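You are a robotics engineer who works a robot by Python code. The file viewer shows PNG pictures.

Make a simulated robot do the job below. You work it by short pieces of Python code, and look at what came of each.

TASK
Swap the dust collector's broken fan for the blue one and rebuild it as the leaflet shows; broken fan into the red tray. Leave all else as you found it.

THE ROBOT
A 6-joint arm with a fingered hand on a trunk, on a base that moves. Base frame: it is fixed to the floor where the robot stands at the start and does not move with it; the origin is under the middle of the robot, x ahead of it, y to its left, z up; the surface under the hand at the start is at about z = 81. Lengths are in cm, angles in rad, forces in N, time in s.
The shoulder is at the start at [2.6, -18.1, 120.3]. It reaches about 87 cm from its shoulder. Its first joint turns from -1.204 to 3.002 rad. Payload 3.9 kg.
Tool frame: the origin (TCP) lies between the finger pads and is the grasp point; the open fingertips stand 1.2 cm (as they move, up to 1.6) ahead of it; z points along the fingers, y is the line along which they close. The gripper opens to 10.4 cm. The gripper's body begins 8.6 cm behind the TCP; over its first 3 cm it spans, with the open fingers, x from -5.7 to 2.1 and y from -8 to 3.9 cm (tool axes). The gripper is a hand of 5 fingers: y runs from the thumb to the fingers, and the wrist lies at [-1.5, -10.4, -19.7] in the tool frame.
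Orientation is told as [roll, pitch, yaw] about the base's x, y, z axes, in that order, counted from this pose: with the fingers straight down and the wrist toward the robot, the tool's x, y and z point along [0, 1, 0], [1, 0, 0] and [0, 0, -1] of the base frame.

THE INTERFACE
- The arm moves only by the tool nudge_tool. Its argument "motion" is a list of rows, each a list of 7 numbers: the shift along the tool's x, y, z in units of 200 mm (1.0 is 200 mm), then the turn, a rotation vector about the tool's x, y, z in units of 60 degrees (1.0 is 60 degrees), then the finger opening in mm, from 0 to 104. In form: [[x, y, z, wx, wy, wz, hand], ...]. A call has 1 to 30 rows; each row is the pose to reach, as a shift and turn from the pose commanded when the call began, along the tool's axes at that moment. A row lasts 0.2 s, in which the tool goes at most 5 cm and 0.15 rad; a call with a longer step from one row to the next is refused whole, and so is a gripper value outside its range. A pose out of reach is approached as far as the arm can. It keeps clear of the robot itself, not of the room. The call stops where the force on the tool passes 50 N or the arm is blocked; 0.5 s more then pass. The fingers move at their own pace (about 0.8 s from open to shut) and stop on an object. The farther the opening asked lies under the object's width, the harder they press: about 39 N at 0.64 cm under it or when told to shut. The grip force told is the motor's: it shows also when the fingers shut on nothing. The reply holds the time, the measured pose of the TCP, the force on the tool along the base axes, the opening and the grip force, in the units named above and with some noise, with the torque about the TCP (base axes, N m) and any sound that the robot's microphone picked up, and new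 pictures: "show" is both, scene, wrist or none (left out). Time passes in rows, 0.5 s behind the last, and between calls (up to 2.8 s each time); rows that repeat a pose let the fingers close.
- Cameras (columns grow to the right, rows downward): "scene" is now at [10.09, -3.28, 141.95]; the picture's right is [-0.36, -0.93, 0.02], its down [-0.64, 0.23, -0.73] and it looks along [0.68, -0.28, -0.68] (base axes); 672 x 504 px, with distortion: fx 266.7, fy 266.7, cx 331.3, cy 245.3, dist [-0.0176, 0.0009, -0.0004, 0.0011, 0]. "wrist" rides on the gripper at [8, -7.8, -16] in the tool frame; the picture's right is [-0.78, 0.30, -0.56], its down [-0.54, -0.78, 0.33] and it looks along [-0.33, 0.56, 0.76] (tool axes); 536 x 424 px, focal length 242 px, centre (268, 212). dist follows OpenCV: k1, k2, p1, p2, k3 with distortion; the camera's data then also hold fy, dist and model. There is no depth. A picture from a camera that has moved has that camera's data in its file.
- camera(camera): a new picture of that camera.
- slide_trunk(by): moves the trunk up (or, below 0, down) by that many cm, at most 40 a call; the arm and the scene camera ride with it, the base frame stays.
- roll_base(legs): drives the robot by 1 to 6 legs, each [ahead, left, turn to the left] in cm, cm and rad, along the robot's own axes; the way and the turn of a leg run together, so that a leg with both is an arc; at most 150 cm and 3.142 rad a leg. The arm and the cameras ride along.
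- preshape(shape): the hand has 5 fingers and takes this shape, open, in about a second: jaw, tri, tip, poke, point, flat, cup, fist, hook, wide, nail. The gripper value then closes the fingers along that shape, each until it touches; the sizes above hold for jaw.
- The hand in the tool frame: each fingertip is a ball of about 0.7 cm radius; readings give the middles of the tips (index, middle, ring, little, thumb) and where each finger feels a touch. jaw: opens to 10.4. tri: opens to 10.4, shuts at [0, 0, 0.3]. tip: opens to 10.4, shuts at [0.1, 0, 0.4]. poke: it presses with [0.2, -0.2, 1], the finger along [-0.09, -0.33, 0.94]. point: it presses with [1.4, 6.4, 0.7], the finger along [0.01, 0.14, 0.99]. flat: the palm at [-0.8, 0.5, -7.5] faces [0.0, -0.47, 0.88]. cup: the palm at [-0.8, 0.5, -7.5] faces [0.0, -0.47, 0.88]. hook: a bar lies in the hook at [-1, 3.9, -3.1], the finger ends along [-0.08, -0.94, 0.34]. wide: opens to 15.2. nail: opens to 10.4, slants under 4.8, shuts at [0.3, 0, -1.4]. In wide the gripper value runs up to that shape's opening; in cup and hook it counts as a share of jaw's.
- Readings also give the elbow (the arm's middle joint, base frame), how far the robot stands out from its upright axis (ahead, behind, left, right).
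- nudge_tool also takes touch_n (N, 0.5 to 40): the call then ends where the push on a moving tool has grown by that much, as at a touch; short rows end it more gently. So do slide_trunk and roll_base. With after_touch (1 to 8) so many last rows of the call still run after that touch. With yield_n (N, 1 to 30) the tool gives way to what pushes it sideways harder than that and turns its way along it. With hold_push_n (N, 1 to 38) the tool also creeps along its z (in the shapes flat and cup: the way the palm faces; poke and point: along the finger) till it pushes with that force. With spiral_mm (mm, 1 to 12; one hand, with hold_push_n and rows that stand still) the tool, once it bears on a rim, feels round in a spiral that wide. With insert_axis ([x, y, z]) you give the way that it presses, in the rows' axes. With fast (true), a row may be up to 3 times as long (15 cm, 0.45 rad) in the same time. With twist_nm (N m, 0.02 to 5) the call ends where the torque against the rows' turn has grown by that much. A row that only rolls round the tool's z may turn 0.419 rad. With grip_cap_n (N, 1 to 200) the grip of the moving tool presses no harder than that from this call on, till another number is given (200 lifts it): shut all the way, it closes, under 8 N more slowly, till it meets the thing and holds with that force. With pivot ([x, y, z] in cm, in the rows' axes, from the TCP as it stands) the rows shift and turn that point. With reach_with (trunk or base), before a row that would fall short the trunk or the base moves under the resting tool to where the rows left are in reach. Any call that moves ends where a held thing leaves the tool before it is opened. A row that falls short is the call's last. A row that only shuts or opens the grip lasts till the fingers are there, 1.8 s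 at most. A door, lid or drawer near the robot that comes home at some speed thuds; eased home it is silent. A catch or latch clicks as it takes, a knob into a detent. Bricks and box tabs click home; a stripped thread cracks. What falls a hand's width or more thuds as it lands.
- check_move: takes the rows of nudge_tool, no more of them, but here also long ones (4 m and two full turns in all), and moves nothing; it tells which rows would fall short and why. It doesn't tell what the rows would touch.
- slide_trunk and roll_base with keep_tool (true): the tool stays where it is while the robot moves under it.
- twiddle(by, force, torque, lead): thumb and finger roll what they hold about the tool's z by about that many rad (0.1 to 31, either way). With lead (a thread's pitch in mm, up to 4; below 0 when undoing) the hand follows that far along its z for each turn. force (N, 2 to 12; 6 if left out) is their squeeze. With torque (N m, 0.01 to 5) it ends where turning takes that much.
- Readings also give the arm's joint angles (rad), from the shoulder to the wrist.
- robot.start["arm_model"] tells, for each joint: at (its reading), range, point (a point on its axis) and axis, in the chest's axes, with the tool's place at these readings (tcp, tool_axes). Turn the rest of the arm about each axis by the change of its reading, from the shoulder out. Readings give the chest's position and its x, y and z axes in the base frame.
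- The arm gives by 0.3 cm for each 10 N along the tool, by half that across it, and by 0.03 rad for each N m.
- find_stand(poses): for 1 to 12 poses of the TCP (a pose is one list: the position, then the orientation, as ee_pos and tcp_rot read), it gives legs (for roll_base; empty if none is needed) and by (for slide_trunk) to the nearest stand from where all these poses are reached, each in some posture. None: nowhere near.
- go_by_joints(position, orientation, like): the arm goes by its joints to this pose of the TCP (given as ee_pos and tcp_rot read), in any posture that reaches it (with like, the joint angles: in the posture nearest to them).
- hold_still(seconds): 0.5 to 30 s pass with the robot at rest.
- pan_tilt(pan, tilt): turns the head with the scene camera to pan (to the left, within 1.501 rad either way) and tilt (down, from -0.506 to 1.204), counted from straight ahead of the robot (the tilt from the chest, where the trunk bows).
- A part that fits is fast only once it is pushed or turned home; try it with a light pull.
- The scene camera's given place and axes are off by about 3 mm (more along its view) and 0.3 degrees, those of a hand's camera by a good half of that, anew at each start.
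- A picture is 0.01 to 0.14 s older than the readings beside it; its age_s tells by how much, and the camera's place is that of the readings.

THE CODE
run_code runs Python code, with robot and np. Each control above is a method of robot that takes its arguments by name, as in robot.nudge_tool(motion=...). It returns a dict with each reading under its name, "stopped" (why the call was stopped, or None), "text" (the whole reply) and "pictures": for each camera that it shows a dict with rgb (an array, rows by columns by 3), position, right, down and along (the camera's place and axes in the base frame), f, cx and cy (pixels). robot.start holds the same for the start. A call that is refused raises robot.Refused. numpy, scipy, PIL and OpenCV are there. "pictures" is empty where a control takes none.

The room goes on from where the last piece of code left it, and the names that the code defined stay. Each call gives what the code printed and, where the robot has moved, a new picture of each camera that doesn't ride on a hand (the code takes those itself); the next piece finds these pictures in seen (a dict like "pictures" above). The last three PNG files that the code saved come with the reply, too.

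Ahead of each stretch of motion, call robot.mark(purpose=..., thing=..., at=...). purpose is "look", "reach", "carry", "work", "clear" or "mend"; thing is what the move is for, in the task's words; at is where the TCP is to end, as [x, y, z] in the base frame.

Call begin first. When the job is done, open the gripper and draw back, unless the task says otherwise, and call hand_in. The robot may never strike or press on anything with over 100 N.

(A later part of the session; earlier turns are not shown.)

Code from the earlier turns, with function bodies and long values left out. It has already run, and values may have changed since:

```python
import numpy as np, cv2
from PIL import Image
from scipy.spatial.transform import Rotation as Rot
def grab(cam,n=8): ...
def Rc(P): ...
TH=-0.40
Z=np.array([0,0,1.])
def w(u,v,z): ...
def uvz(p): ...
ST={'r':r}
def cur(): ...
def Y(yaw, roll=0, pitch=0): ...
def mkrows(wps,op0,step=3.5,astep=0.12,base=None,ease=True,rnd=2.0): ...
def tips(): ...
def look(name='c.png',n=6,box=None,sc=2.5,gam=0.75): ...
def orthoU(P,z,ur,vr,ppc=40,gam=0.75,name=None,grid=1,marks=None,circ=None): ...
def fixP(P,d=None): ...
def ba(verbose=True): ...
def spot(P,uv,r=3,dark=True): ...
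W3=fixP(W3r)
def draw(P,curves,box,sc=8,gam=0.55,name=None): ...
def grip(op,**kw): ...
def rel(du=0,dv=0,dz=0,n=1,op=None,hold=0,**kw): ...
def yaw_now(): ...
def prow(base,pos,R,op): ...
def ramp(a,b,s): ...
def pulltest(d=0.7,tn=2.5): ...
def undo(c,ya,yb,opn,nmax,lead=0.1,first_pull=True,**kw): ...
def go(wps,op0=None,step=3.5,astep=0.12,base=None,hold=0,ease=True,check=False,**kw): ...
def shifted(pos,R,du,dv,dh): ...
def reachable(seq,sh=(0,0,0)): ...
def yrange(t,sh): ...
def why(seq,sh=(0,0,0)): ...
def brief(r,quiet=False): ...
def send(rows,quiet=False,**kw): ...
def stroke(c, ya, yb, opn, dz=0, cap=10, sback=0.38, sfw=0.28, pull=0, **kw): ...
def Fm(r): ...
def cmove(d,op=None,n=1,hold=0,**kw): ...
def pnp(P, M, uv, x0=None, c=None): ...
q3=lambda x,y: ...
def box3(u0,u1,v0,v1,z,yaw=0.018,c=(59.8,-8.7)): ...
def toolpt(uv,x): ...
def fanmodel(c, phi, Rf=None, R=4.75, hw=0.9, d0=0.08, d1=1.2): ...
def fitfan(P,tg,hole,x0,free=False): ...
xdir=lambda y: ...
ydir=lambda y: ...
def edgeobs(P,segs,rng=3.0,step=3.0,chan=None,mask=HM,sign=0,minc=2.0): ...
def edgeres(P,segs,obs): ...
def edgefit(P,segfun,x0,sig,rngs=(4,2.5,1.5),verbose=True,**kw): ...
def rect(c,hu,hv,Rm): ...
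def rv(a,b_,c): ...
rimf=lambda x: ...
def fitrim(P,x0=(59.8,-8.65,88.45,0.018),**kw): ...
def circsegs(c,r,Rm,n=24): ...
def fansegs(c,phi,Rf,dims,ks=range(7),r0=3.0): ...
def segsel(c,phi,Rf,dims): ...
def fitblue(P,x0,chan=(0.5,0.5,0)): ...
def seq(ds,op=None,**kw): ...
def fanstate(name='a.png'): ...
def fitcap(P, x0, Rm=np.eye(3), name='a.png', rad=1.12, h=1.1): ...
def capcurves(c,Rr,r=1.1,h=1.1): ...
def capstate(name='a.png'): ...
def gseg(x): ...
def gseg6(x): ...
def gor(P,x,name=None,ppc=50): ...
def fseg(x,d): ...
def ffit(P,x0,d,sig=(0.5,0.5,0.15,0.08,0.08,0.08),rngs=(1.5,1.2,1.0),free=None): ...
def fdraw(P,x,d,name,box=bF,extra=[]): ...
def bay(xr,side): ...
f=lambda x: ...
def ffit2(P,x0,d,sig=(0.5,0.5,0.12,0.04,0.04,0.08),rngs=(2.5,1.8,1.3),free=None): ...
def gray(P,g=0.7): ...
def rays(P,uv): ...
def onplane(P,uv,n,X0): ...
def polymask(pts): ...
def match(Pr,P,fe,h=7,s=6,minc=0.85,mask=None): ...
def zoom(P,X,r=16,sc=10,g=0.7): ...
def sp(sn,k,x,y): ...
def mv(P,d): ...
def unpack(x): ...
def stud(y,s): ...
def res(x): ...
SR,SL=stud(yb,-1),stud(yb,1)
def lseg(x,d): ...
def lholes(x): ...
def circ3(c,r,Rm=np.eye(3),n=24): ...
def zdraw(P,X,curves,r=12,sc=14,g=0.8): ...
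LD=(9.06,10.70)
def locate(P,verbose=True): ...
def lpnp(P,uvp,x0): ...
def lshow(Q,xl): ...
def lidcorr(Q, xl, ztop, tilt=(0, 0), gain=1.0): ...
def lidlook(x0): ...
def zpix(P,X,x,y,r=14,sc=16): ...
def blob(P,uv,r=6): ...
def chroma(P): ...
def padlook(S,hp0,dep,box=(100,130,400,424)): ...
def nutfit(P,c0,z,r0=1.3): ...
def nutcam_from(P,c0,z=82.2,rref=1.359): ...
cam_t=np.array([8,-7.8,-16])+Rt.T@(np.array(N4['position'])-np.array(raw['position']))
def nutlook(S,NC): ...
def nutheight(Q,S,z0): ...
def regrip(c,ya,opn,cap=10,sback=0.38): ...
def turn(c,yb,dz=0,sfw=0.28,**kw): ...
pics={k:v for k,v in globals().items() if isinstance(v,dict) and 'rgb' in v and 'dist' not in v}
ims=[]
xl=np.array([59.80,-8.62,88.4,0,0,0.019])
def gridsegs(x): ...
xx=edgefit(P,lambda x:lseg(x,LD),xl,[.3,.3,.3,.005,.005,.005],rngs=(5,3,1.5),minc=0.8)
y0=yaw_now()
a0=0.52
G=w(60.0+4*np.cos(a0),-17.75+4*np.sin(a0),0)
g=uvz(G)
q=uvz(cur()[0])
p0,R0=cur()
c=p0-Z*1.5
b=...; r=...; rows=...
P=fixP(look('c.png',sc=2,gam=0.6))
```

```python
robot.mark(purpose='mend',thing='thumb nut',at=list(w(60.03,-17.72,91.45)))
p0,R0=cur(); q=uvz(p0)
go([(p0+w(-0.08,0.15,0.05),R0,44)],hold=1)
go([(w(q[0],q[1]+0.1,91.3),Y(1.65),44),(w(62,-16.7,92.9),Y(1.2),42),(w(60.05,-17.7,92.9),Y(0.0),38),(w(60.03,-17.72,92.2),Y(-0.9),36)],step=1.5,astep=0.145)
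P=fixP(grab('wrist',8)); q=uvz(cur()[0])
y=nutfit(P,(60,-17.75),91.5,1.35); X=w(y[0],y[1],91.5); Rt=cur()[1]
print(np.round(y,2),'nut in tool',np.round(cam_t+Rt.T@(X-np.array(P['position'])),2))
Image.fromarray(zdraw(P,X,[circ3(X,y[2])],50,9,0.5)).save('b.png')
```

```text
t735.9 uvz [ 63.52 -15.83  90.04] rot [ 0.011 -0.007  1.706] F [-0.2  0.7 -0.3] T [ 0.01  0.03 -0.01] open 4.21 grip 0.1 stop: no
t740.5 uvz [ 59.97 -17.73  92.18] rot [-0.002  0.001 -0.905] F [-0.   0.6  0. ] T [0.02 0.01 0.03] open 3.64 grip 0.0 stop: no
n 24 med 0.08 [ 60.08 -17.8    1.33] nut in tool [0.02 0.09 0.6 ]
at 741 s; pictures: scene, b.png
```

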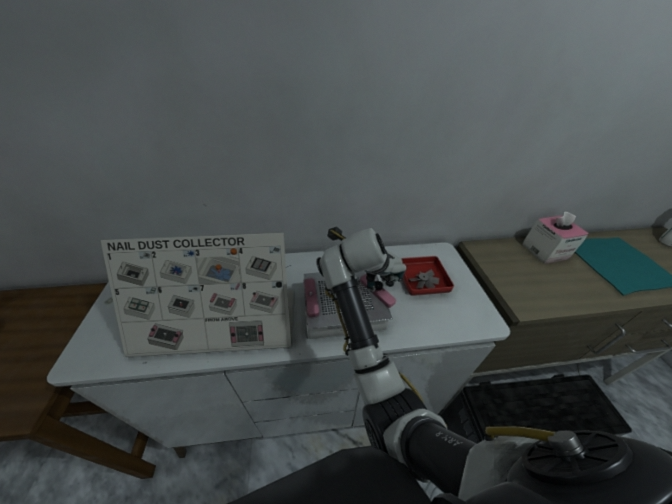

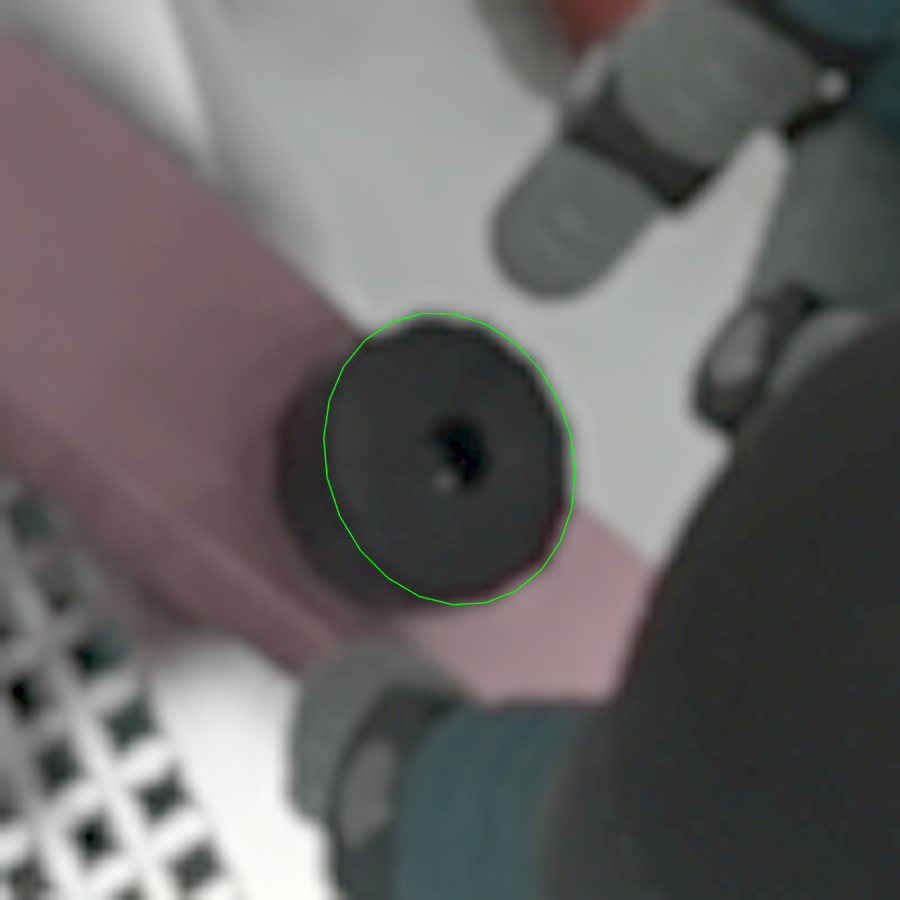

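```python
p0,R0=cur(); y0=yaw_now(); b=(p0,R0); c=p0+w(0.04,-0.05,-0.78)
r=send([prow(b,p0+(c-p0)*0.6,R0,36),prow(b,c,R0,36),prow(b,c,R0,0),prow(b,c,Y(y0+0.2),0),prow(b,c,Y(y0+0.45),0)],grip_cap_n=10)
ST['cmd']=(c,y0+0.45)
r=turn(c,1.7,dz=0.04)
P=fixP(grab('wrist',10)); Q=locate(P); nutheight(Q,SR,91.4)
orthoU(P,89.95,(50,69),(-24,-10),50,0.6,'o.png',marks=[uvz(cur()[0])[:2]])
```

```text
t743.1 uvz [ 60.06 -17.77  91.39] rot [ 0.001 -0.002 -0.454] F [ 1.2 -3.7 -1. ] T [-0.01 -0.09 -0.1 ] open 2.19 grip 9.8 stop: no
   | touch: [[0.08, 1.38, 0.38], -, -, -, [0.03, -1.47, 0.21]]
t745.4 uvz [ 59.91 -17.67  91.47] rot [-0.008 -0.007  1.71 ] F [ 2.9 -0.3  0.3] T [ 0.01  0.02 -0.01] open 2.08 grip 9.8 stop: no
loc n [52  2 30] d [-0.045  0.013 -0.104] [ 0.003  0.003 -0.002] med 0.07 sd [0.033 0.032 0.018]
n 26 med 0.1 n 26 med 0.12 n 26 med 0.12 nut top over stud top 0.535 side [ 0.01 -0.  ] r 1.365
at 745 s; pictures: scene, o.png
```

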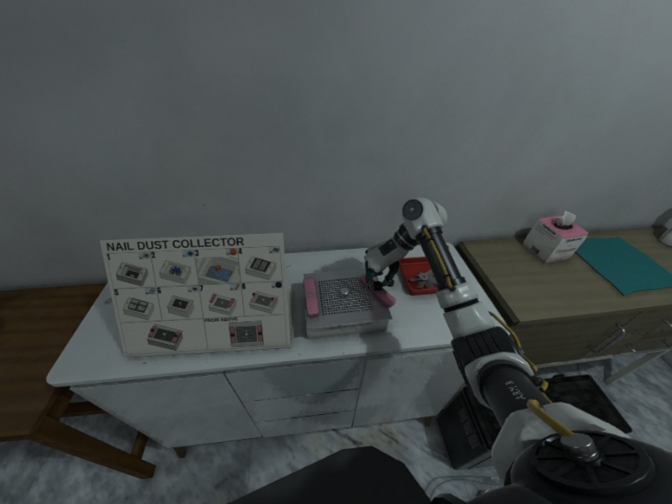

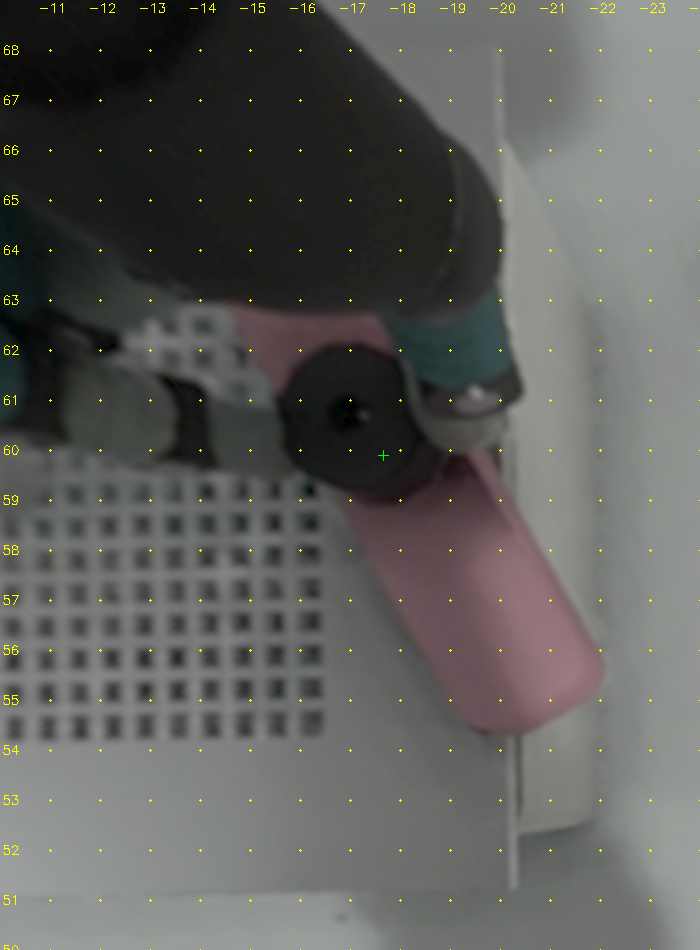

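```python
robot.mark(purpose='mend',thing='right pad',at=list(w(64.0,-17.65,90.0)))
pc,y0=ST['cmd']; b=(pc,Y(y0)); G=w(63.42,-15.72,0)
rows=[prow(b,pc+Z*0.1,Y(y0),44),prow(b,pc+w(0.3,0.1,0.6),Y(1.72),44),prow(b,pc+w(1.2,0.55,0.9),Y(1.74),44),prow(b,pc+w(2.3,1.3,0.8),Y(1.76),44),prow(b,G+Z*91.6,Y(1.78),44)]
rows+=[prow(b,G+Z*z,Y(1.78),44) for z in (91.1,90.5,90.15,90.0)]
r=send(rows,touch_n=4)
if not r['stopped']:
    c=G+Z*90.0; R0=Y(1.78); b=(c,R0); S_=w(60.0,-17.75,90.0)
    rows=[prow(b,c,R0,0)]+[prow(b,S_+rv(0,0,-a)@(c-S_),rv(0,0,-a*0.6)@R0,0) for a in (0.03,0.09,0.17,0.25,0.33,0.40,0.46,0.49,0.5,0.5)]
    r=send(rows,grip_cap_n=6,touch_n=6); ST['c9']=(S_+rv(0,0,-0.5)@(c-S_),rv(0,0,-0.3)@R0)
P=fixP(look('c.png',sc=2,gam=0.6))
orthoU(P,89.95,(50,69),(-24,-10),50,0.6,'o.png',marks=[uvz(cur()[0])[:2]])
```

```text
t748.6 uvz [ 63.33 -15.71  90.11] rot [-0.003 -0.001  1.782] F [ 0.2  0.1 -0.2] T [ 0.01 -0.02 -0.01] open 4.49 grip 0.1 stop: no
t751.8 uvz [ 64.01 -17.57  89.98] rot [ 0.    -0.005  1.484] F [-0.5  1.6  1.8] T [ 0.01  0.01 -0.02] open 2.8 grip 6.1 stop: no
   | touch: [[-0.08, 1.6, 0.41], -, -, -, [0.2, -1.47, 0.28]]
at 752 s; pictures: scene, c.png, o.png
```

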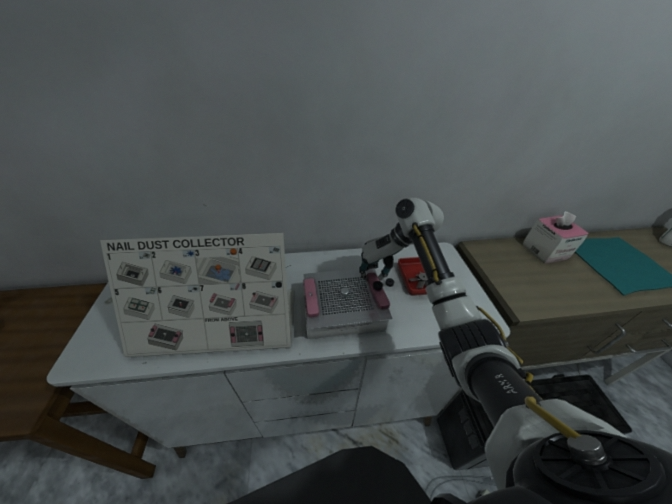

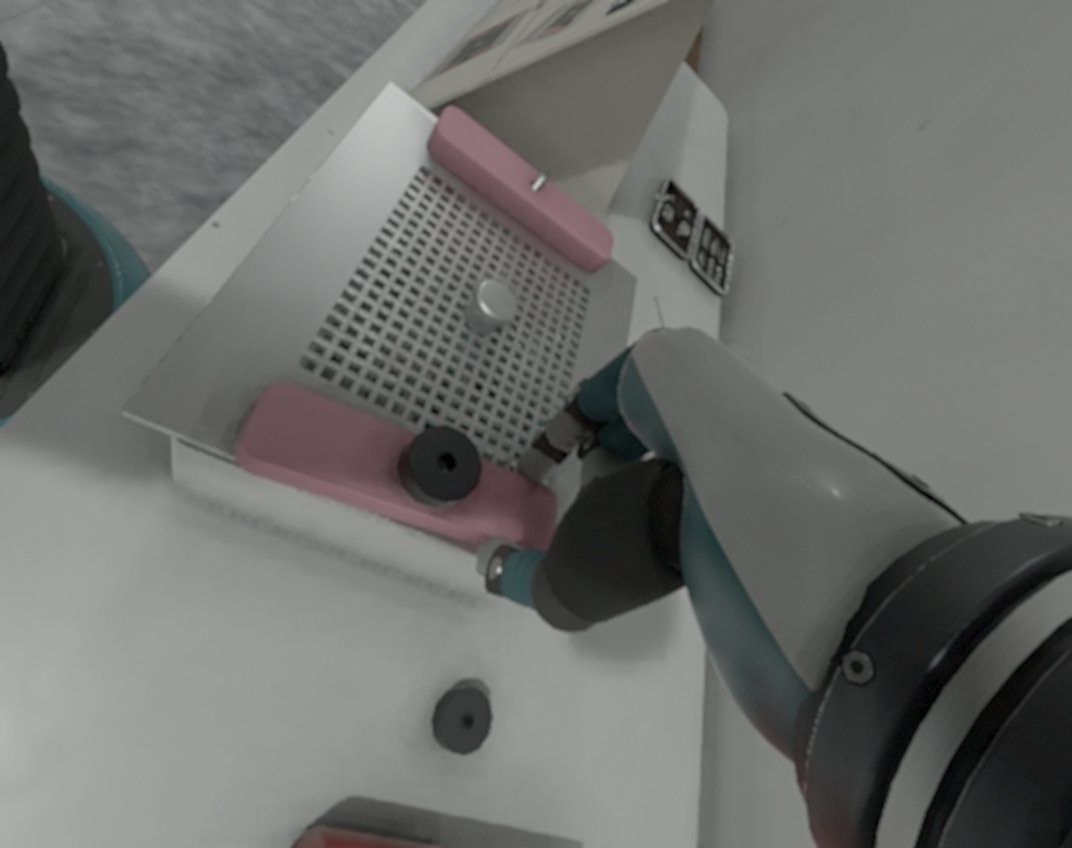

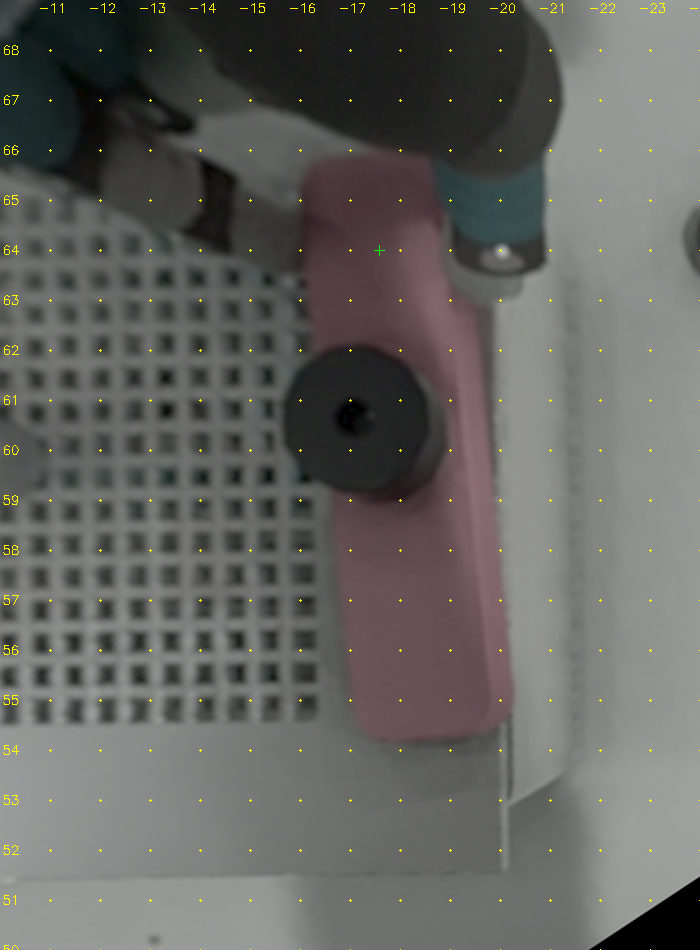

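```python
b=ST['c9']; p0,R0=b
send([prow(b,p0+w(0.02,-0.36*t,0.02),R0,0) for t in (0.4,0.8,1,1)],touch_n=6); ST['c9']=(p0+w(0.02,-0.36,0.02),R0)
P=fixP(grab('wrist',8))
orthoU(P,89.95,(50,69),(-24,4),36,0.6,'o.png')
```

```text
t752.8 uvz [ 63.93 -17.79  90.02] rot [ 0.    -0.004  1.484] F [ 0.7  1.3 -0.4] T [-0.01 -0.01 -0.04] open 2.9 grip 6.4 stop: no
   | touch: [[0.01, 1.56, 0.41], -, -, -, [0.11, -1.5, 0.18]]
at 753 s; pictures: scene, o.png
```

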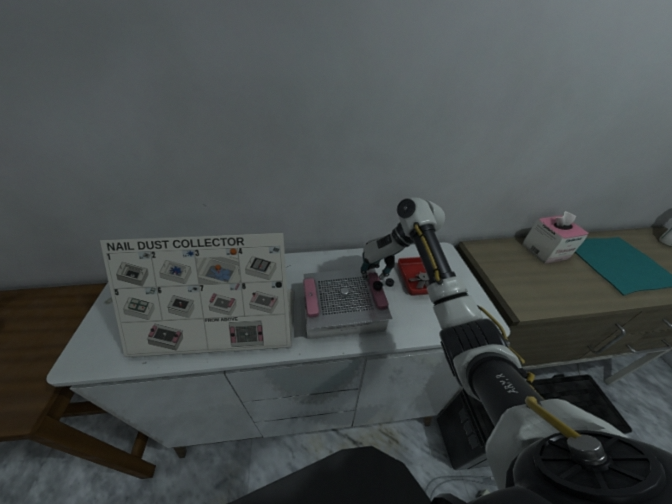

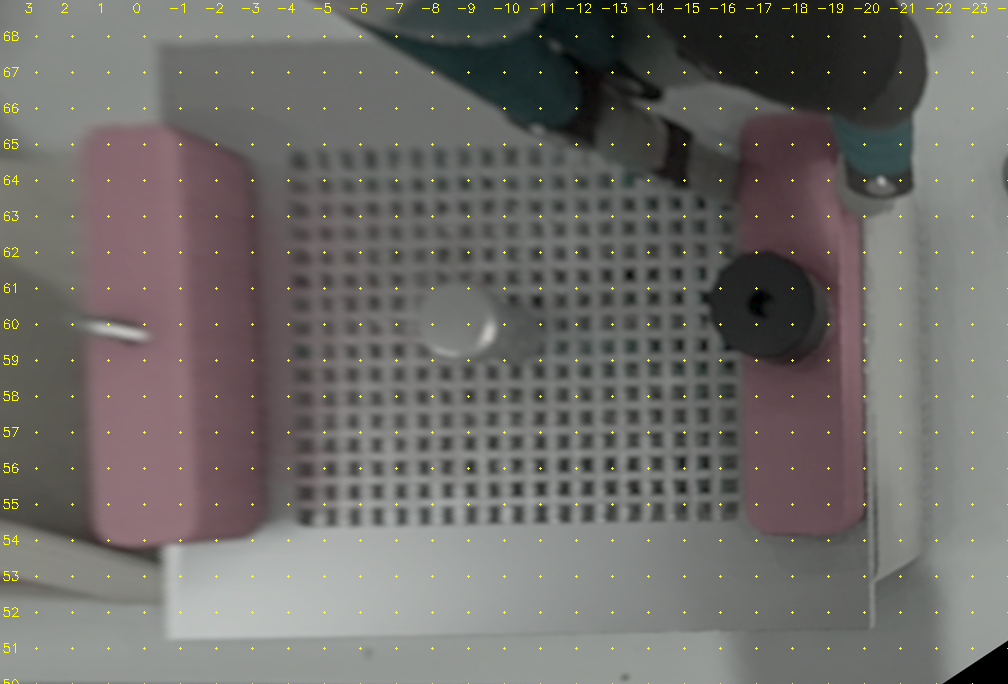

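```python
robot.mark(purpose='work',thing='thumb nut',at=list(w(60.03,-17.72,91.42)))
b=ST['c9']; p0,R0=b; c=w(60.02,-17.74,91.44)
rows=[prow(b,p0+w(0,0.05,0.03),R0,44),prow(b,p0+w(0,0.08,0.7),R0,44),prow(b,p0+w(-0.3,0.15,1.6),Y(1.52),43),prow(b,p0+w(-1.6,0.2,1.85),Y(1.58),42),prow(b,c+w(1.0,0,0.3),Y(1.62),41),prow(b,c+w(0.2,0,0.1),Y(1.65),40),prow(b,c,Y(1.65),38)]
r=send(rows); ST['cmd']=(c,1.65)
P=fixP(grab('wrist',8)); y=nutfit(P,(60,-17.75),91.4,1.35); X=w(y[0],y[1],91.4); Rt=cur()[1]
print(np.round(y,2),'nut in tool',np.round(cam_t+Rt.T@(X-np.array(P['position'])),2))
orthoU(P,89.95,(52,67),(-23,-12),50,0.6,'o.png')
```

```text
t755.3 uvz [ 60.   -17.76  91.4 ] rot [-0.004  0.001  1.648] F [ 0.5 -0.6 -0.3] T [-0.    0.01  0.01] open 3.96 grip 0.1 stop: no
n 23 med 0.15 [ 60.09 -17.8    1.35] nut in tool [-0.07 -0.09 -0.02]
at 755 s; pictures: scene, o.png
```

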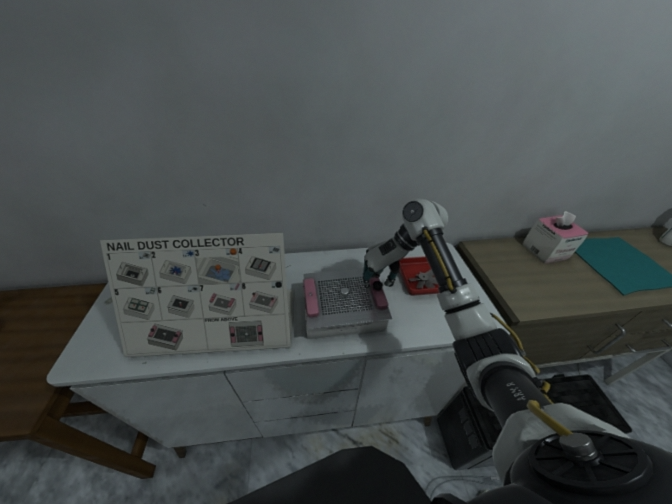

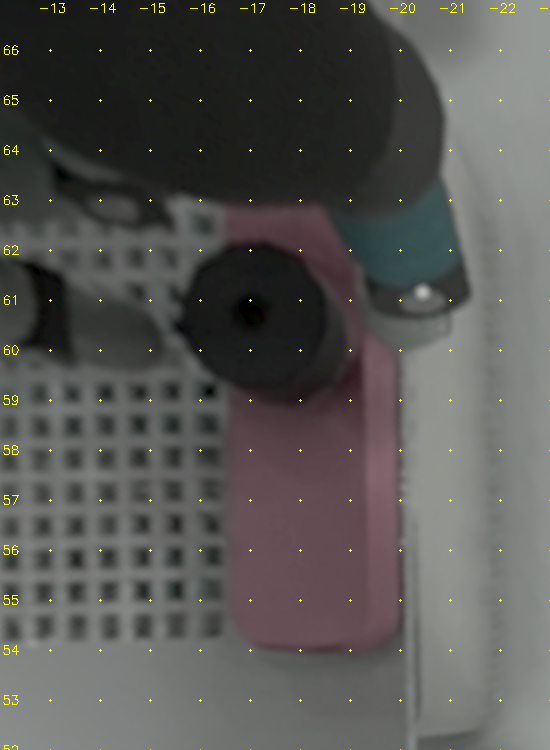

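```python
pc,y0=ST['cmd']; b=(pc,Y(y0)); c=pc+w(0.05,-0.04,0)
rows=[prow(b,c,Y(y0),0)]+[prow(b,c,Y(y),0) for y in ramp(y0,0.1,0.22)]
r=send(rows,grip_cap_n=10,twist_nm=0.11); ST['cmd']=(c,0.1)
P=fixP(grab('wrist',8)); orthoU(P,89.95,(52,67),(-23,-12),50,0.6,'o.png')
```

```text
t759.2 uvz [ 60.   -17.71  91.39] rot [ 0.001 -0.005  0.104] F [ 1.6 -2.4  0.9] T [-0.   -0.02  0.03] open 2.25 grip 9.7 stop: no
   | touch: [[-0.02, 1.35, 0.45], -, -, -, [-0.11, -1.32, 0.35]]
at 759 s; pictures: scene, o.png
```

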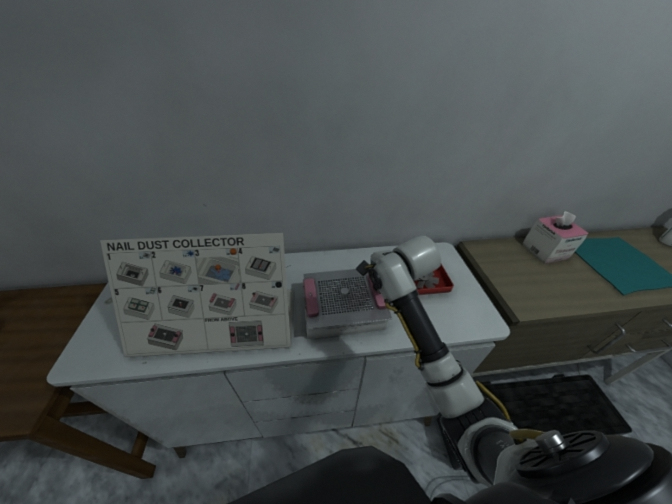

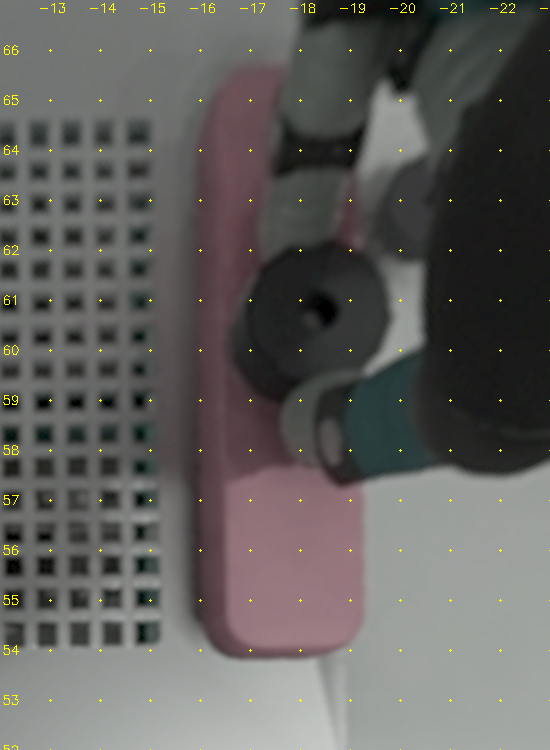

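```python
r=turn(c+w(0.02,-0.03,0),-0.98,dz=-0.02,sfw=0.15,twist_nm=0.10)
P=fixP(grab('wrist',8)); orthoU(P,89.95,(52,67),(-23,-12),50,0.6,'o.png')
```

```text
t761.8 uvz [ 60.05 -17.75  91.41] rot [ 0.003 -0.004 -0.972] F [-0.2 -3.3 -0.9] T [-0.01  0.01  0.1 ] open 2.33 grip 9.8 stop: no
at 762 s; pictures: scene, o.png
```

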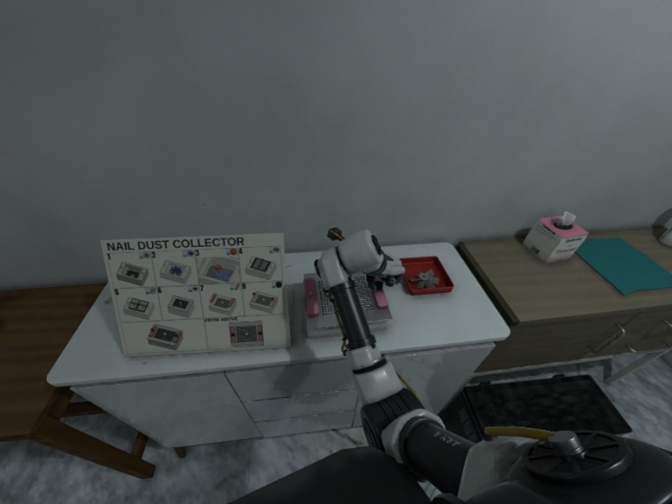

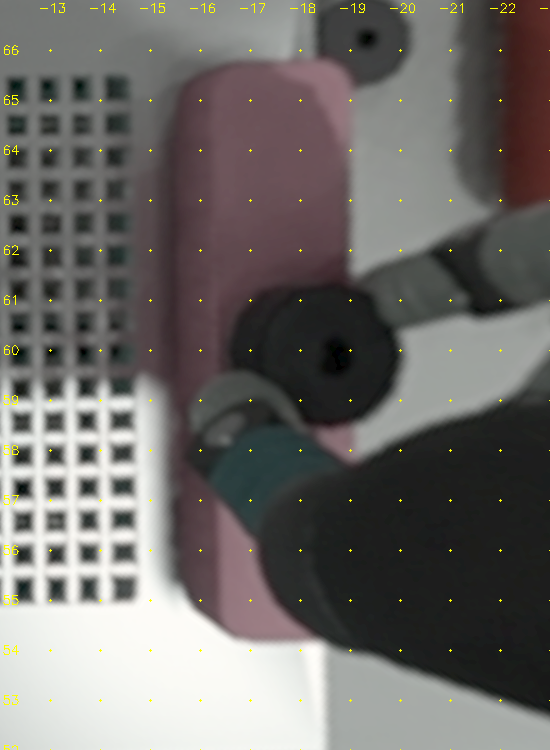

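```python
def regrip(c,ya,opn,cap=10,sback=0.38,lift=0.3):
    pc,y0=ST['cmd']; base=(pc,Y(y0)); ys=list(ramp(y0,ya,sback))
    rows=[prow(base,c+Z*0.1,Y(y0),opn)]+[prow(base,c+Z*(lift if i<len(ys)-1 else 0.1),Y(y),opn) for i,y in enumerate(ys)]+[prow(base,c,Y(ya),opn),prow(base,c,Y(ya),0)]
    r=send(rows,quiet=True,grip_cap_n=cap); ST['cmd']=(c,ya); return r
c=ST['cmd'][0]+w(0,-0.03,-0.02)
regrip(c,0.9,34,cap=11)
log=[]
for yb_ in (0.6,0.3,0.0):
    r=turn(c,yb_,sfw=0.12,twist_nm=0.13 if yb_==0.6 else 0.05); Tz=r['wrist_torque'][2]
    if r['stopped'] or Tz>0.125: break
P=fixP(grab('wrist',8)); orthoU(P,89.95,(52,67),(-23,-12),50,0.6,'o.png')
```

```text
Traceback (most recent call last):
  File "code185", line 6, in <module>
    regrip(c,0.9,34,cap=11)
    ~~~~~~^^^^^^^^^^^^^^^^^
  File "code185", line 4, in regrip
    r=send(rows,quiet=True,grip_cap_n=cap); ST['cmd']=(c,ya); return r
  File "code26", line 13, in send
    r=robot.nudge_tool(motion=rows,**kw); ST['op']=rows[-1][6]
Refused: row 2 steps farther than a row can; nothing moved
at 762 s; pictures: scene
```

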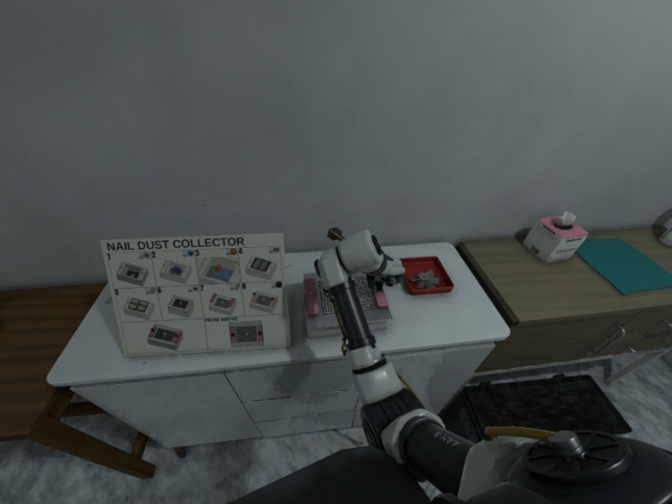

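```python
def regrip_rows(base,c,y0,ya,opn,sback=0.38,lift=0.3):
    s=np.sign(ya-y0); rows=[prow(base,c,Y(y0),opn),prow(base,c+Z*lift,Y(y0+0.1*s),opn)]
    n=int(np.ceil(abs(ya-y0-0.2*s)/sback))
    rows+=[prow(base,c+Z*lift,Y(y),opn) for y in np.linspace(y0+0.1*s,ya-0.1*s,n+1)[1:]]
    return rows+[prow(base,c,Y(ya),opn),prow(base,c,Y(ya),0)]
def regrip(c,ya,opn,cap=10,**kw):
    pc,y0=ST['cmd']; r=send(regrip_rows((pc,Y(y0)),c,y0,ya,opn,**kw),quiet=True,grip_cap_n=cap); ST['cmd']=(c,ya); return r
regrip(c,0.9,34,cap=11)
for yb_ in (0.6,0.3,0.0):
    r=turn(c,yb_,sfw=0.12,twist_nm=0.13 if yb_==0.6 else 0.06); Tz=r['wrist_torque'][2]
    if r['stopped'] or Tz>0.125: break
P=fixP(grab('wrist',8)); orthoU(P,89.95,(52,67),(-23,-12),50,0.6,'o.png')
```

```text
t766.0 uvz [ 60.03 -17.6   91.34] rot [-0.002 -0.002  0.903] F [ 1.1  2.4 -0.2] T [ 0.04 -0.02  0.  ] open 2.25 grip 11.1 stop: no
t767.3 uvz [ 60.05 -17.81  91.39] rot [-0.001 -0.006  0.612] F [-0.9  4.5 -0.9] T [0.01 0.02 0.15] open 2.16 grip 10.7 stop: no
at 767 s; pictures: scene, o.png
```

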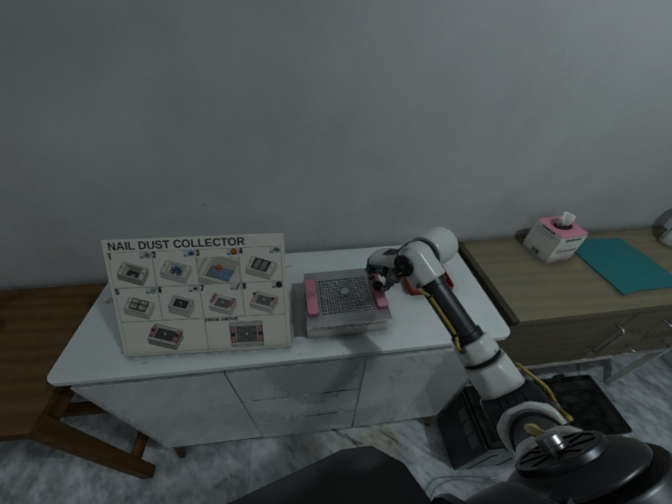

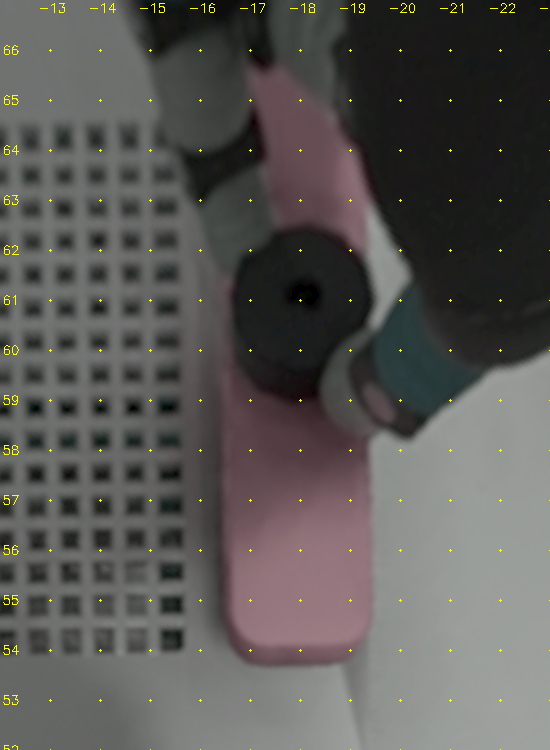

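```python
robot.mark(purpose='clear',thing='thumb nut',at=list(w(60,-17.8,93)))
p0,R0=cur(); q=uvz(p0)
go([(p0+Z*0.05,R0,37)],hold=1)
robot.mark(purpose='reach',thing='second thumb nut',at=list(w(68.2,-24.95,82.3)))
go([(w(q[0],q[1],93),Y(0.6),37),(w(64,-22,93),Y(0.4),37),(w(67.8,-25,90),Y(0.22),37),(w(68.15,-24.95,86.5),Y(0.2),37),(w(68.15,-24.95,84.2),Y(0.2),37)],step=2.5,hold=1)
N5=fixP(look('c.png',n=10,sc=2,gam=0.6))
def nut_in_tool(P,c0,z):
    y=nutfit(P,c0,z,1.355); X=w(y[0],y[1],z); Rt=cur()[1]; t=cam_t+Rt.T@(X-np.array(P['position'])); print(np.round(y,2),'nut in tool',np.round(t,2)); return t
t=nut_in_tool(N5,(68.25,-24.95),82.2)
orthoU(N5,82.2,(63,73),(-30,-20),60,0.55,'o.png')
```

```text
t769.7 uvz [ 60.13 -17.73  91.45] rot [ 0.001 -0.006  0.61 ] F [-0.7 -0.5  0.1] T [-0.01 -0.    0.01] open 3.67 grip 0.0 stop: no
t772.1 uvz [ 67.9  -25.22  84.08] rot [-0.004 -0.003  0.192] F [ 0.2 -0.1  0.3] T [ 0.01  0.05 -0.01] open 3.67 grip 0.0 stop: no
n 24 med 0.1 [ 68.2  -25.01   1.36] nut in tool [0.19 0.26 1.84]
at 772 s; pictures: scene, c.png, o.png
```

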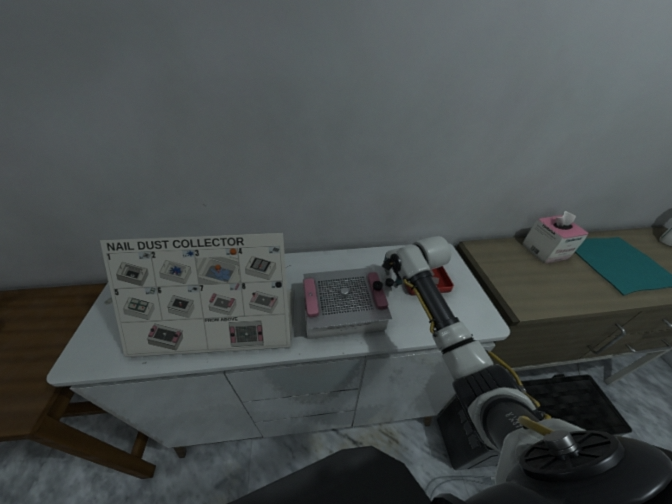

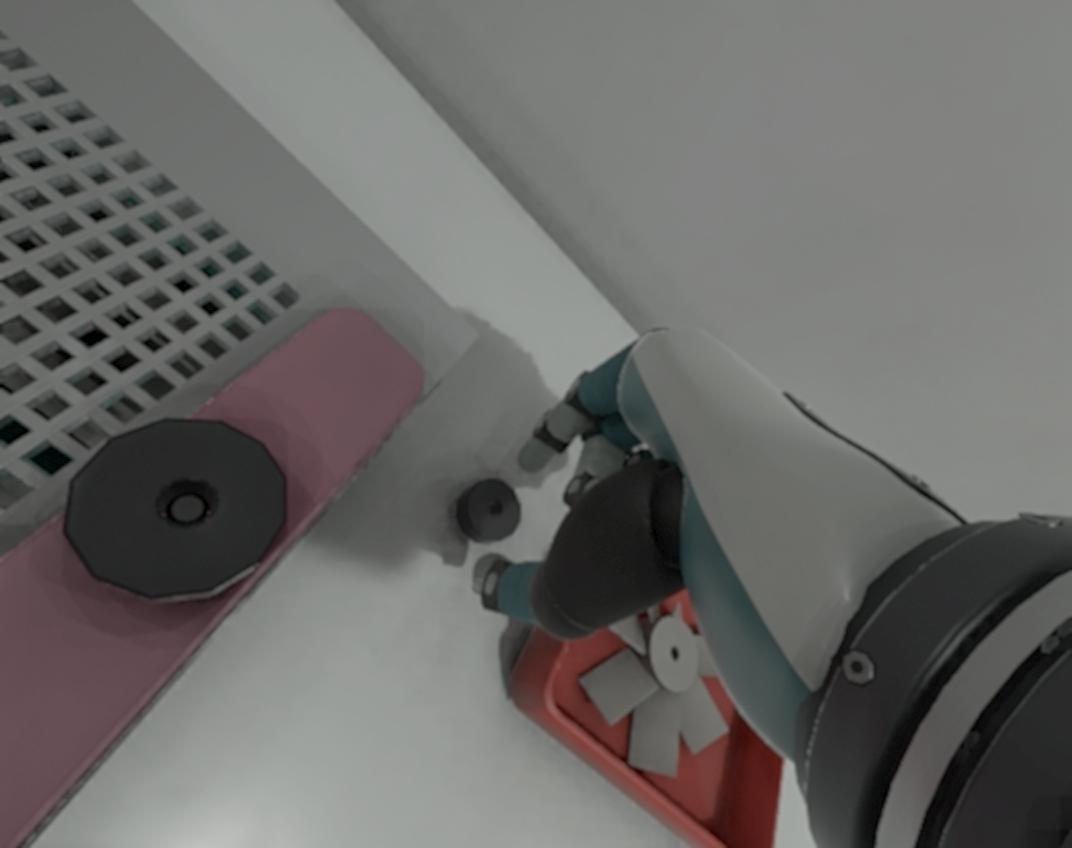

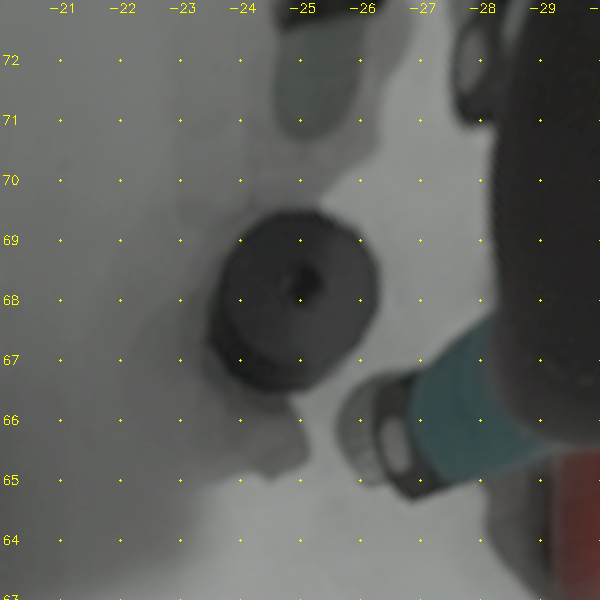

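```python
p0,R0=cur(); b=(p0,R0); d=0.2*xdir(0.2)+0.25*ydir(0.2)
rows=[prow(b,p0+d*t_-Z*dz,R0,37) for t_,dz in ((0.7,0.25),(1,0.7),(1,1.2),(1,1.6),(1,1.85))]
r=send(rows,touch_n=3)
N6=fixP(grab('wrist',8)); t=nut_in_tool(N6,(68.2,-25.0),82.25)
p0,R0=cur(); b=(p0,R0); c=p0+R0@np.array([np.clip(t[0],-.2,.2),np.clip(t[1]+0.03,-.2,.2),0])
send([prow(b,c,R0,37),prow(b,c,R0,0),prow(b,c,R0,0)],grip_cap_n=10); tips()
N7=fixP(look('c.png',n=12,sc=2,gam=0.6)); t=nut_in_tool(N7,(68.2,-25.0),82.25)
NC=nutcam_from(N7,(68.2,-25.0)); print(NC, cam_t+cur()[1].T@(Rc(N7).T@NC))
```

```text
t773.5 uvz [ 68.24 -24.87  82.39] rot [-0.004 -0.003  0.192] F [ 0.2 -0.3 -0.5] T [0.02 0.04 0.01] open 3.67 grip 0.0 stop: no
n 25 med 0.07 [ 68.18 -25.02   1.35] nut in tool [-0.14 -0.15  0.07]
t775.2 uvz [ 68.24 -24.86  82.45] rot [-0.004 -0.003  0.192] Fm [ 0.1 -0.   0.3] T [ 0.02  0.01 -0.01] open 2.46 grip 10.2 stop: no
   | touch: [[0.02, 1.47, 0.25], -, -, -, [-0.11, -1.26, 0.28]]
tips [[-0.07, 1.87, 0.32], [-0.8, -0.46, -5.41], [-2.51, -0.75, -6.24], [-3.61, -0.78, -6.81], [-0.05, -1.74, 0.3]] q [0.347, 0.476, 0.0, 1.45, 0.456, -1.134, -0.002] trunk [-35.9, 9.8]
n 26 med 0.14 [ 68.3  -25.13   1.39] nut in tool [-0.15  0.16  0.16]
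n 26 med 0.12 [-0.593  3.229 19.147] [-0.004  0.015 -0.143]
at 775 s; pictures: scene, c.png
```

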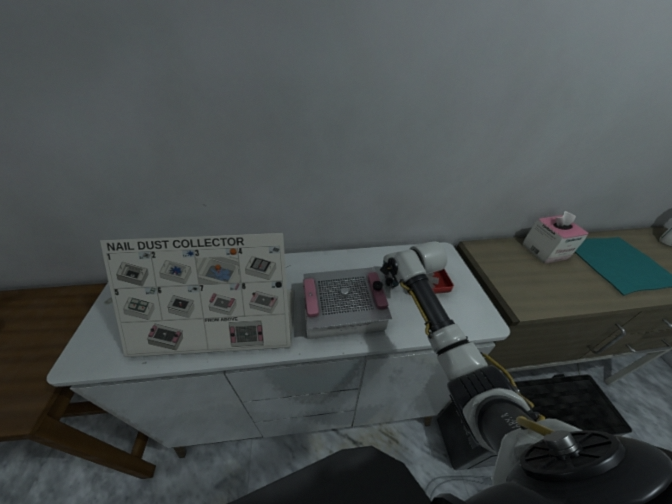

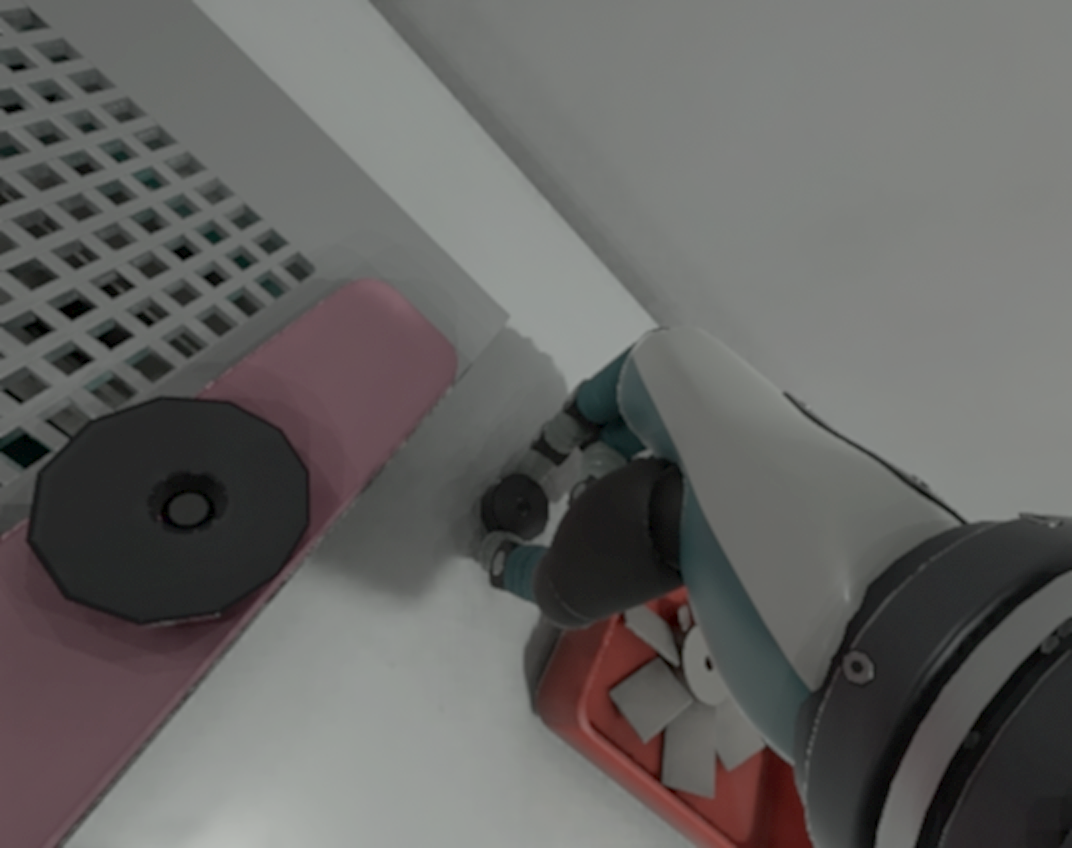

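```python
cl=w(59.63,0.57,91.5)
for lo in (0.55,0.3,0.0,-0.3):
    poses=[list(cl)+[0,0,TH+y_] for y_ in (lo,(lo+1.7)/2,1.7)]
    print(lo,robot.find_stand(poses=poses)['text'][:300])
p0,R0=cur()
for lo in (0.6,0.5,0.4,0.3,0.2):
    rows=mkrows([(w(66,-22,94),Y(0.7),0),(w(59.63,-3,94),Y(1.3),0),(cl,Y(1.3),0),(cl,Y(lo),0)],0,6,0.2,None,False)
    print(lo,len(rows),robot.check_move(motion=rows)['text'].split('\n')[0][:200])
```

```text
0.55 legs: []
by: -10.0
0.3 legs: [[0.0, 0.0, 0.262]]
by: 0.0
0.0 legs: [[0.0, 0.0, 0.262]]
by: 0.0
-0.3 legs: []
by: -10.0
0.6 11 every row is in reach
0.5 11 every row is in reach
0.4 12 would fall short: row 12 (row 12: the arm would meet the robot's body; short by 0.1 cm and 0.105 rad; no clear posture reaches the last pose from here; it does with the base 7.1 cm ahead and 7.1 to th
0.3 12 would fall short: row 12 (row 12: the arm would meet the robot's body; short by 0.0 cm and 0.227 rad; no clear posture reaches the last pose from here; it does with the base 7.1 cm ahead and 7.1 to th
0.2 13 would fall short: row 12, 13 (row 12: the arm would meet the robot's body; short by 0.1 cm and 0.122 rad; no clear posture reaches the last pose from here; it does with the base 7.1 cm ahead and 7.1 t
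at 775 s; pictures: scene
```

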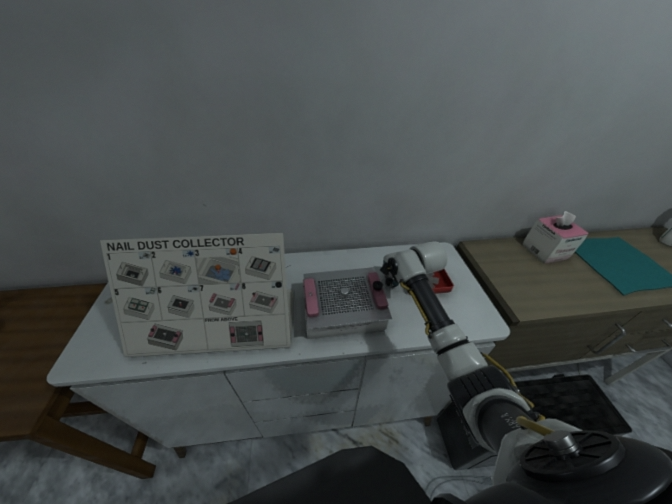

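```python
rc=np.array([5.95,-0.27,0])
for a in (0.2,0.262,0.33):
    ce=rc+Rot.from_rotvec([0,0,-a]).apply(cl-rc); out=[]
    for lo in (0.3,0.1,-0.1,-0.3,-0.5):
        rows=mkrows([(w(66,-22,94),Y(0.7),0),(ce,Y(1.1),0),(ce,Y(1.75-a),0),(ce,Y(lo-a),0)],0,6,0.2,None,False)
        out.append((lo,'short' not in robot.check_move(motion=rows)['text'].split('\n')[0]))
    print(a,np.round(uvz(ce),1),out)
```

```text
0.2 [ 58.3 -10.1  91.5] [(0.3, True), (0.1, True), (-0.1, True), (-0.3, True), (-0.5, False)]
0.262 [ 57.4 -13.4  91.5] [(0.3, True), (0.1, True), (-0.1, True), (-0.3, True), (-0.5, True)]
0.33 [ 56.2 -16.9  91.5] [(0.3, True), (0.1, True), (-0.1, True), (-0.3, True), (-0.5, True)]
at 775 s; pictures: scene
```

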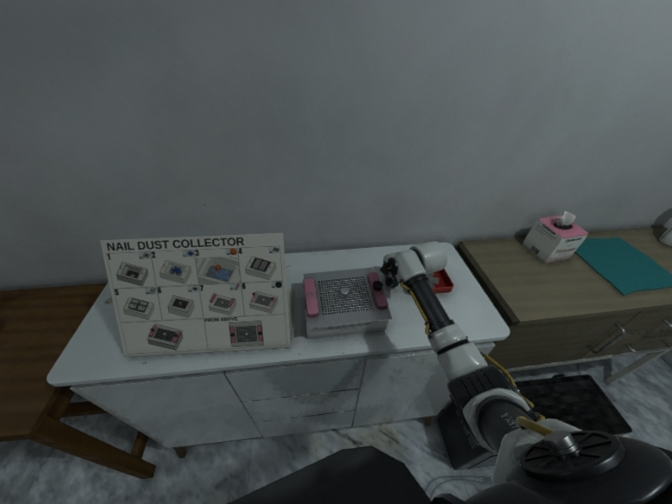

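```python
robot.mark(purpose='carry',thing='second thumb nut',at=list(w(59.63,0.57,91.8)))
p0,R0=cur(); q=uvz(p0); ST['op']=0
go([(w(q[0],q[1],86),Y(0.2),0),(w(66.5,-24.8,91.5),Y(0.6),0),(w(63.5,-23.5,94.5),Y(0.95),0)],step=2.6,astep=0.14)
r=robot.roll_base(legs=[[0,0,0.262]]); brief(r); print([l for l in r['text'].split('\n') if l.startswith('robot x')])
```

```text
t777.7 uvz [ 63.35 -23.36  94.41] rot [0.006 0.002 0.952] F [-0.1 -0.4 -0.4] T [-0.01  0.02  0.  ] open 2.46 grip 9.6 stop: no
   | touch: [[-0.01, 1.52, 0.31], -, -, -, [-0.03, -1.3, 0.34]]
t779.1 uvz [68.05 -7.68 94.34] rot [0.004 0.004 1.213] F [ 0.5 -0.4 -0.6] T [0.02 0.02 0.  ] open 2.47 grip 10.0 stop: no
   | touch: [[0.02, 1.44, 0.24], -, -, -, [-0.23, -1.21, 0.23]]
['robot x, y, heading: [5.71, 0.06, 0.111]']
at 779 s; pictures: scene
```

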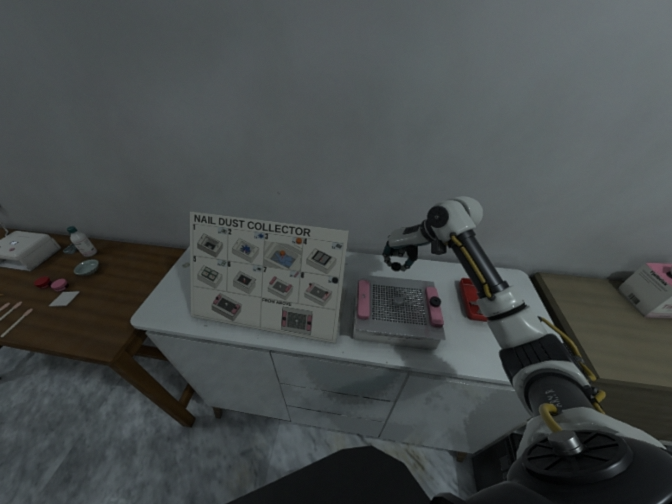

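```python
go([(w(62,-3.2,94),Y(1.35),0),(w(59.7,-0.6,93.3),Y(1.42),0)],step=2.2,hold=1)
P=fixP(grab('wrist',12)); Q=locate(P)
X=np.array(Q['position'])+Rc(Q).T@NC; print(np.round(uvz(X-SL),2))
xl=np.array([59.80,-8.62,88.4,0,0,0.019])
draw(Q,[np.array([s[0] for s in lseg(xl,LD)]),np.array([s[0] for s in gridsegs(xl)]),circ3(SL,0.2),circ3(SL-Z*0.95,0.25),circ3(X,1.33)],(100,130,400,424),3.4,0.6,'b.png')
```

```text
t781.1 uvz [59.54 -0.59 93.41] rot [-0.001  0.003  1.422] F [-0.3  0.3 -0.3] T [0.01 0.01 0.01] open 2.39 grip 9.7 stop: no
   | touch: [[-0.01, 1.48, 0.32], -, -, -, [-0.15, -1.33, 0.34]]
loc n [53  1 26] d [-0.031 -0.073 -0.085] [ 0.004  0.004 -0.001] med 0.07 sd [0.015 0.013 0.012]
[-0.07 -1.12  2.67]
at 781 s; pictures: scene, b.png
```

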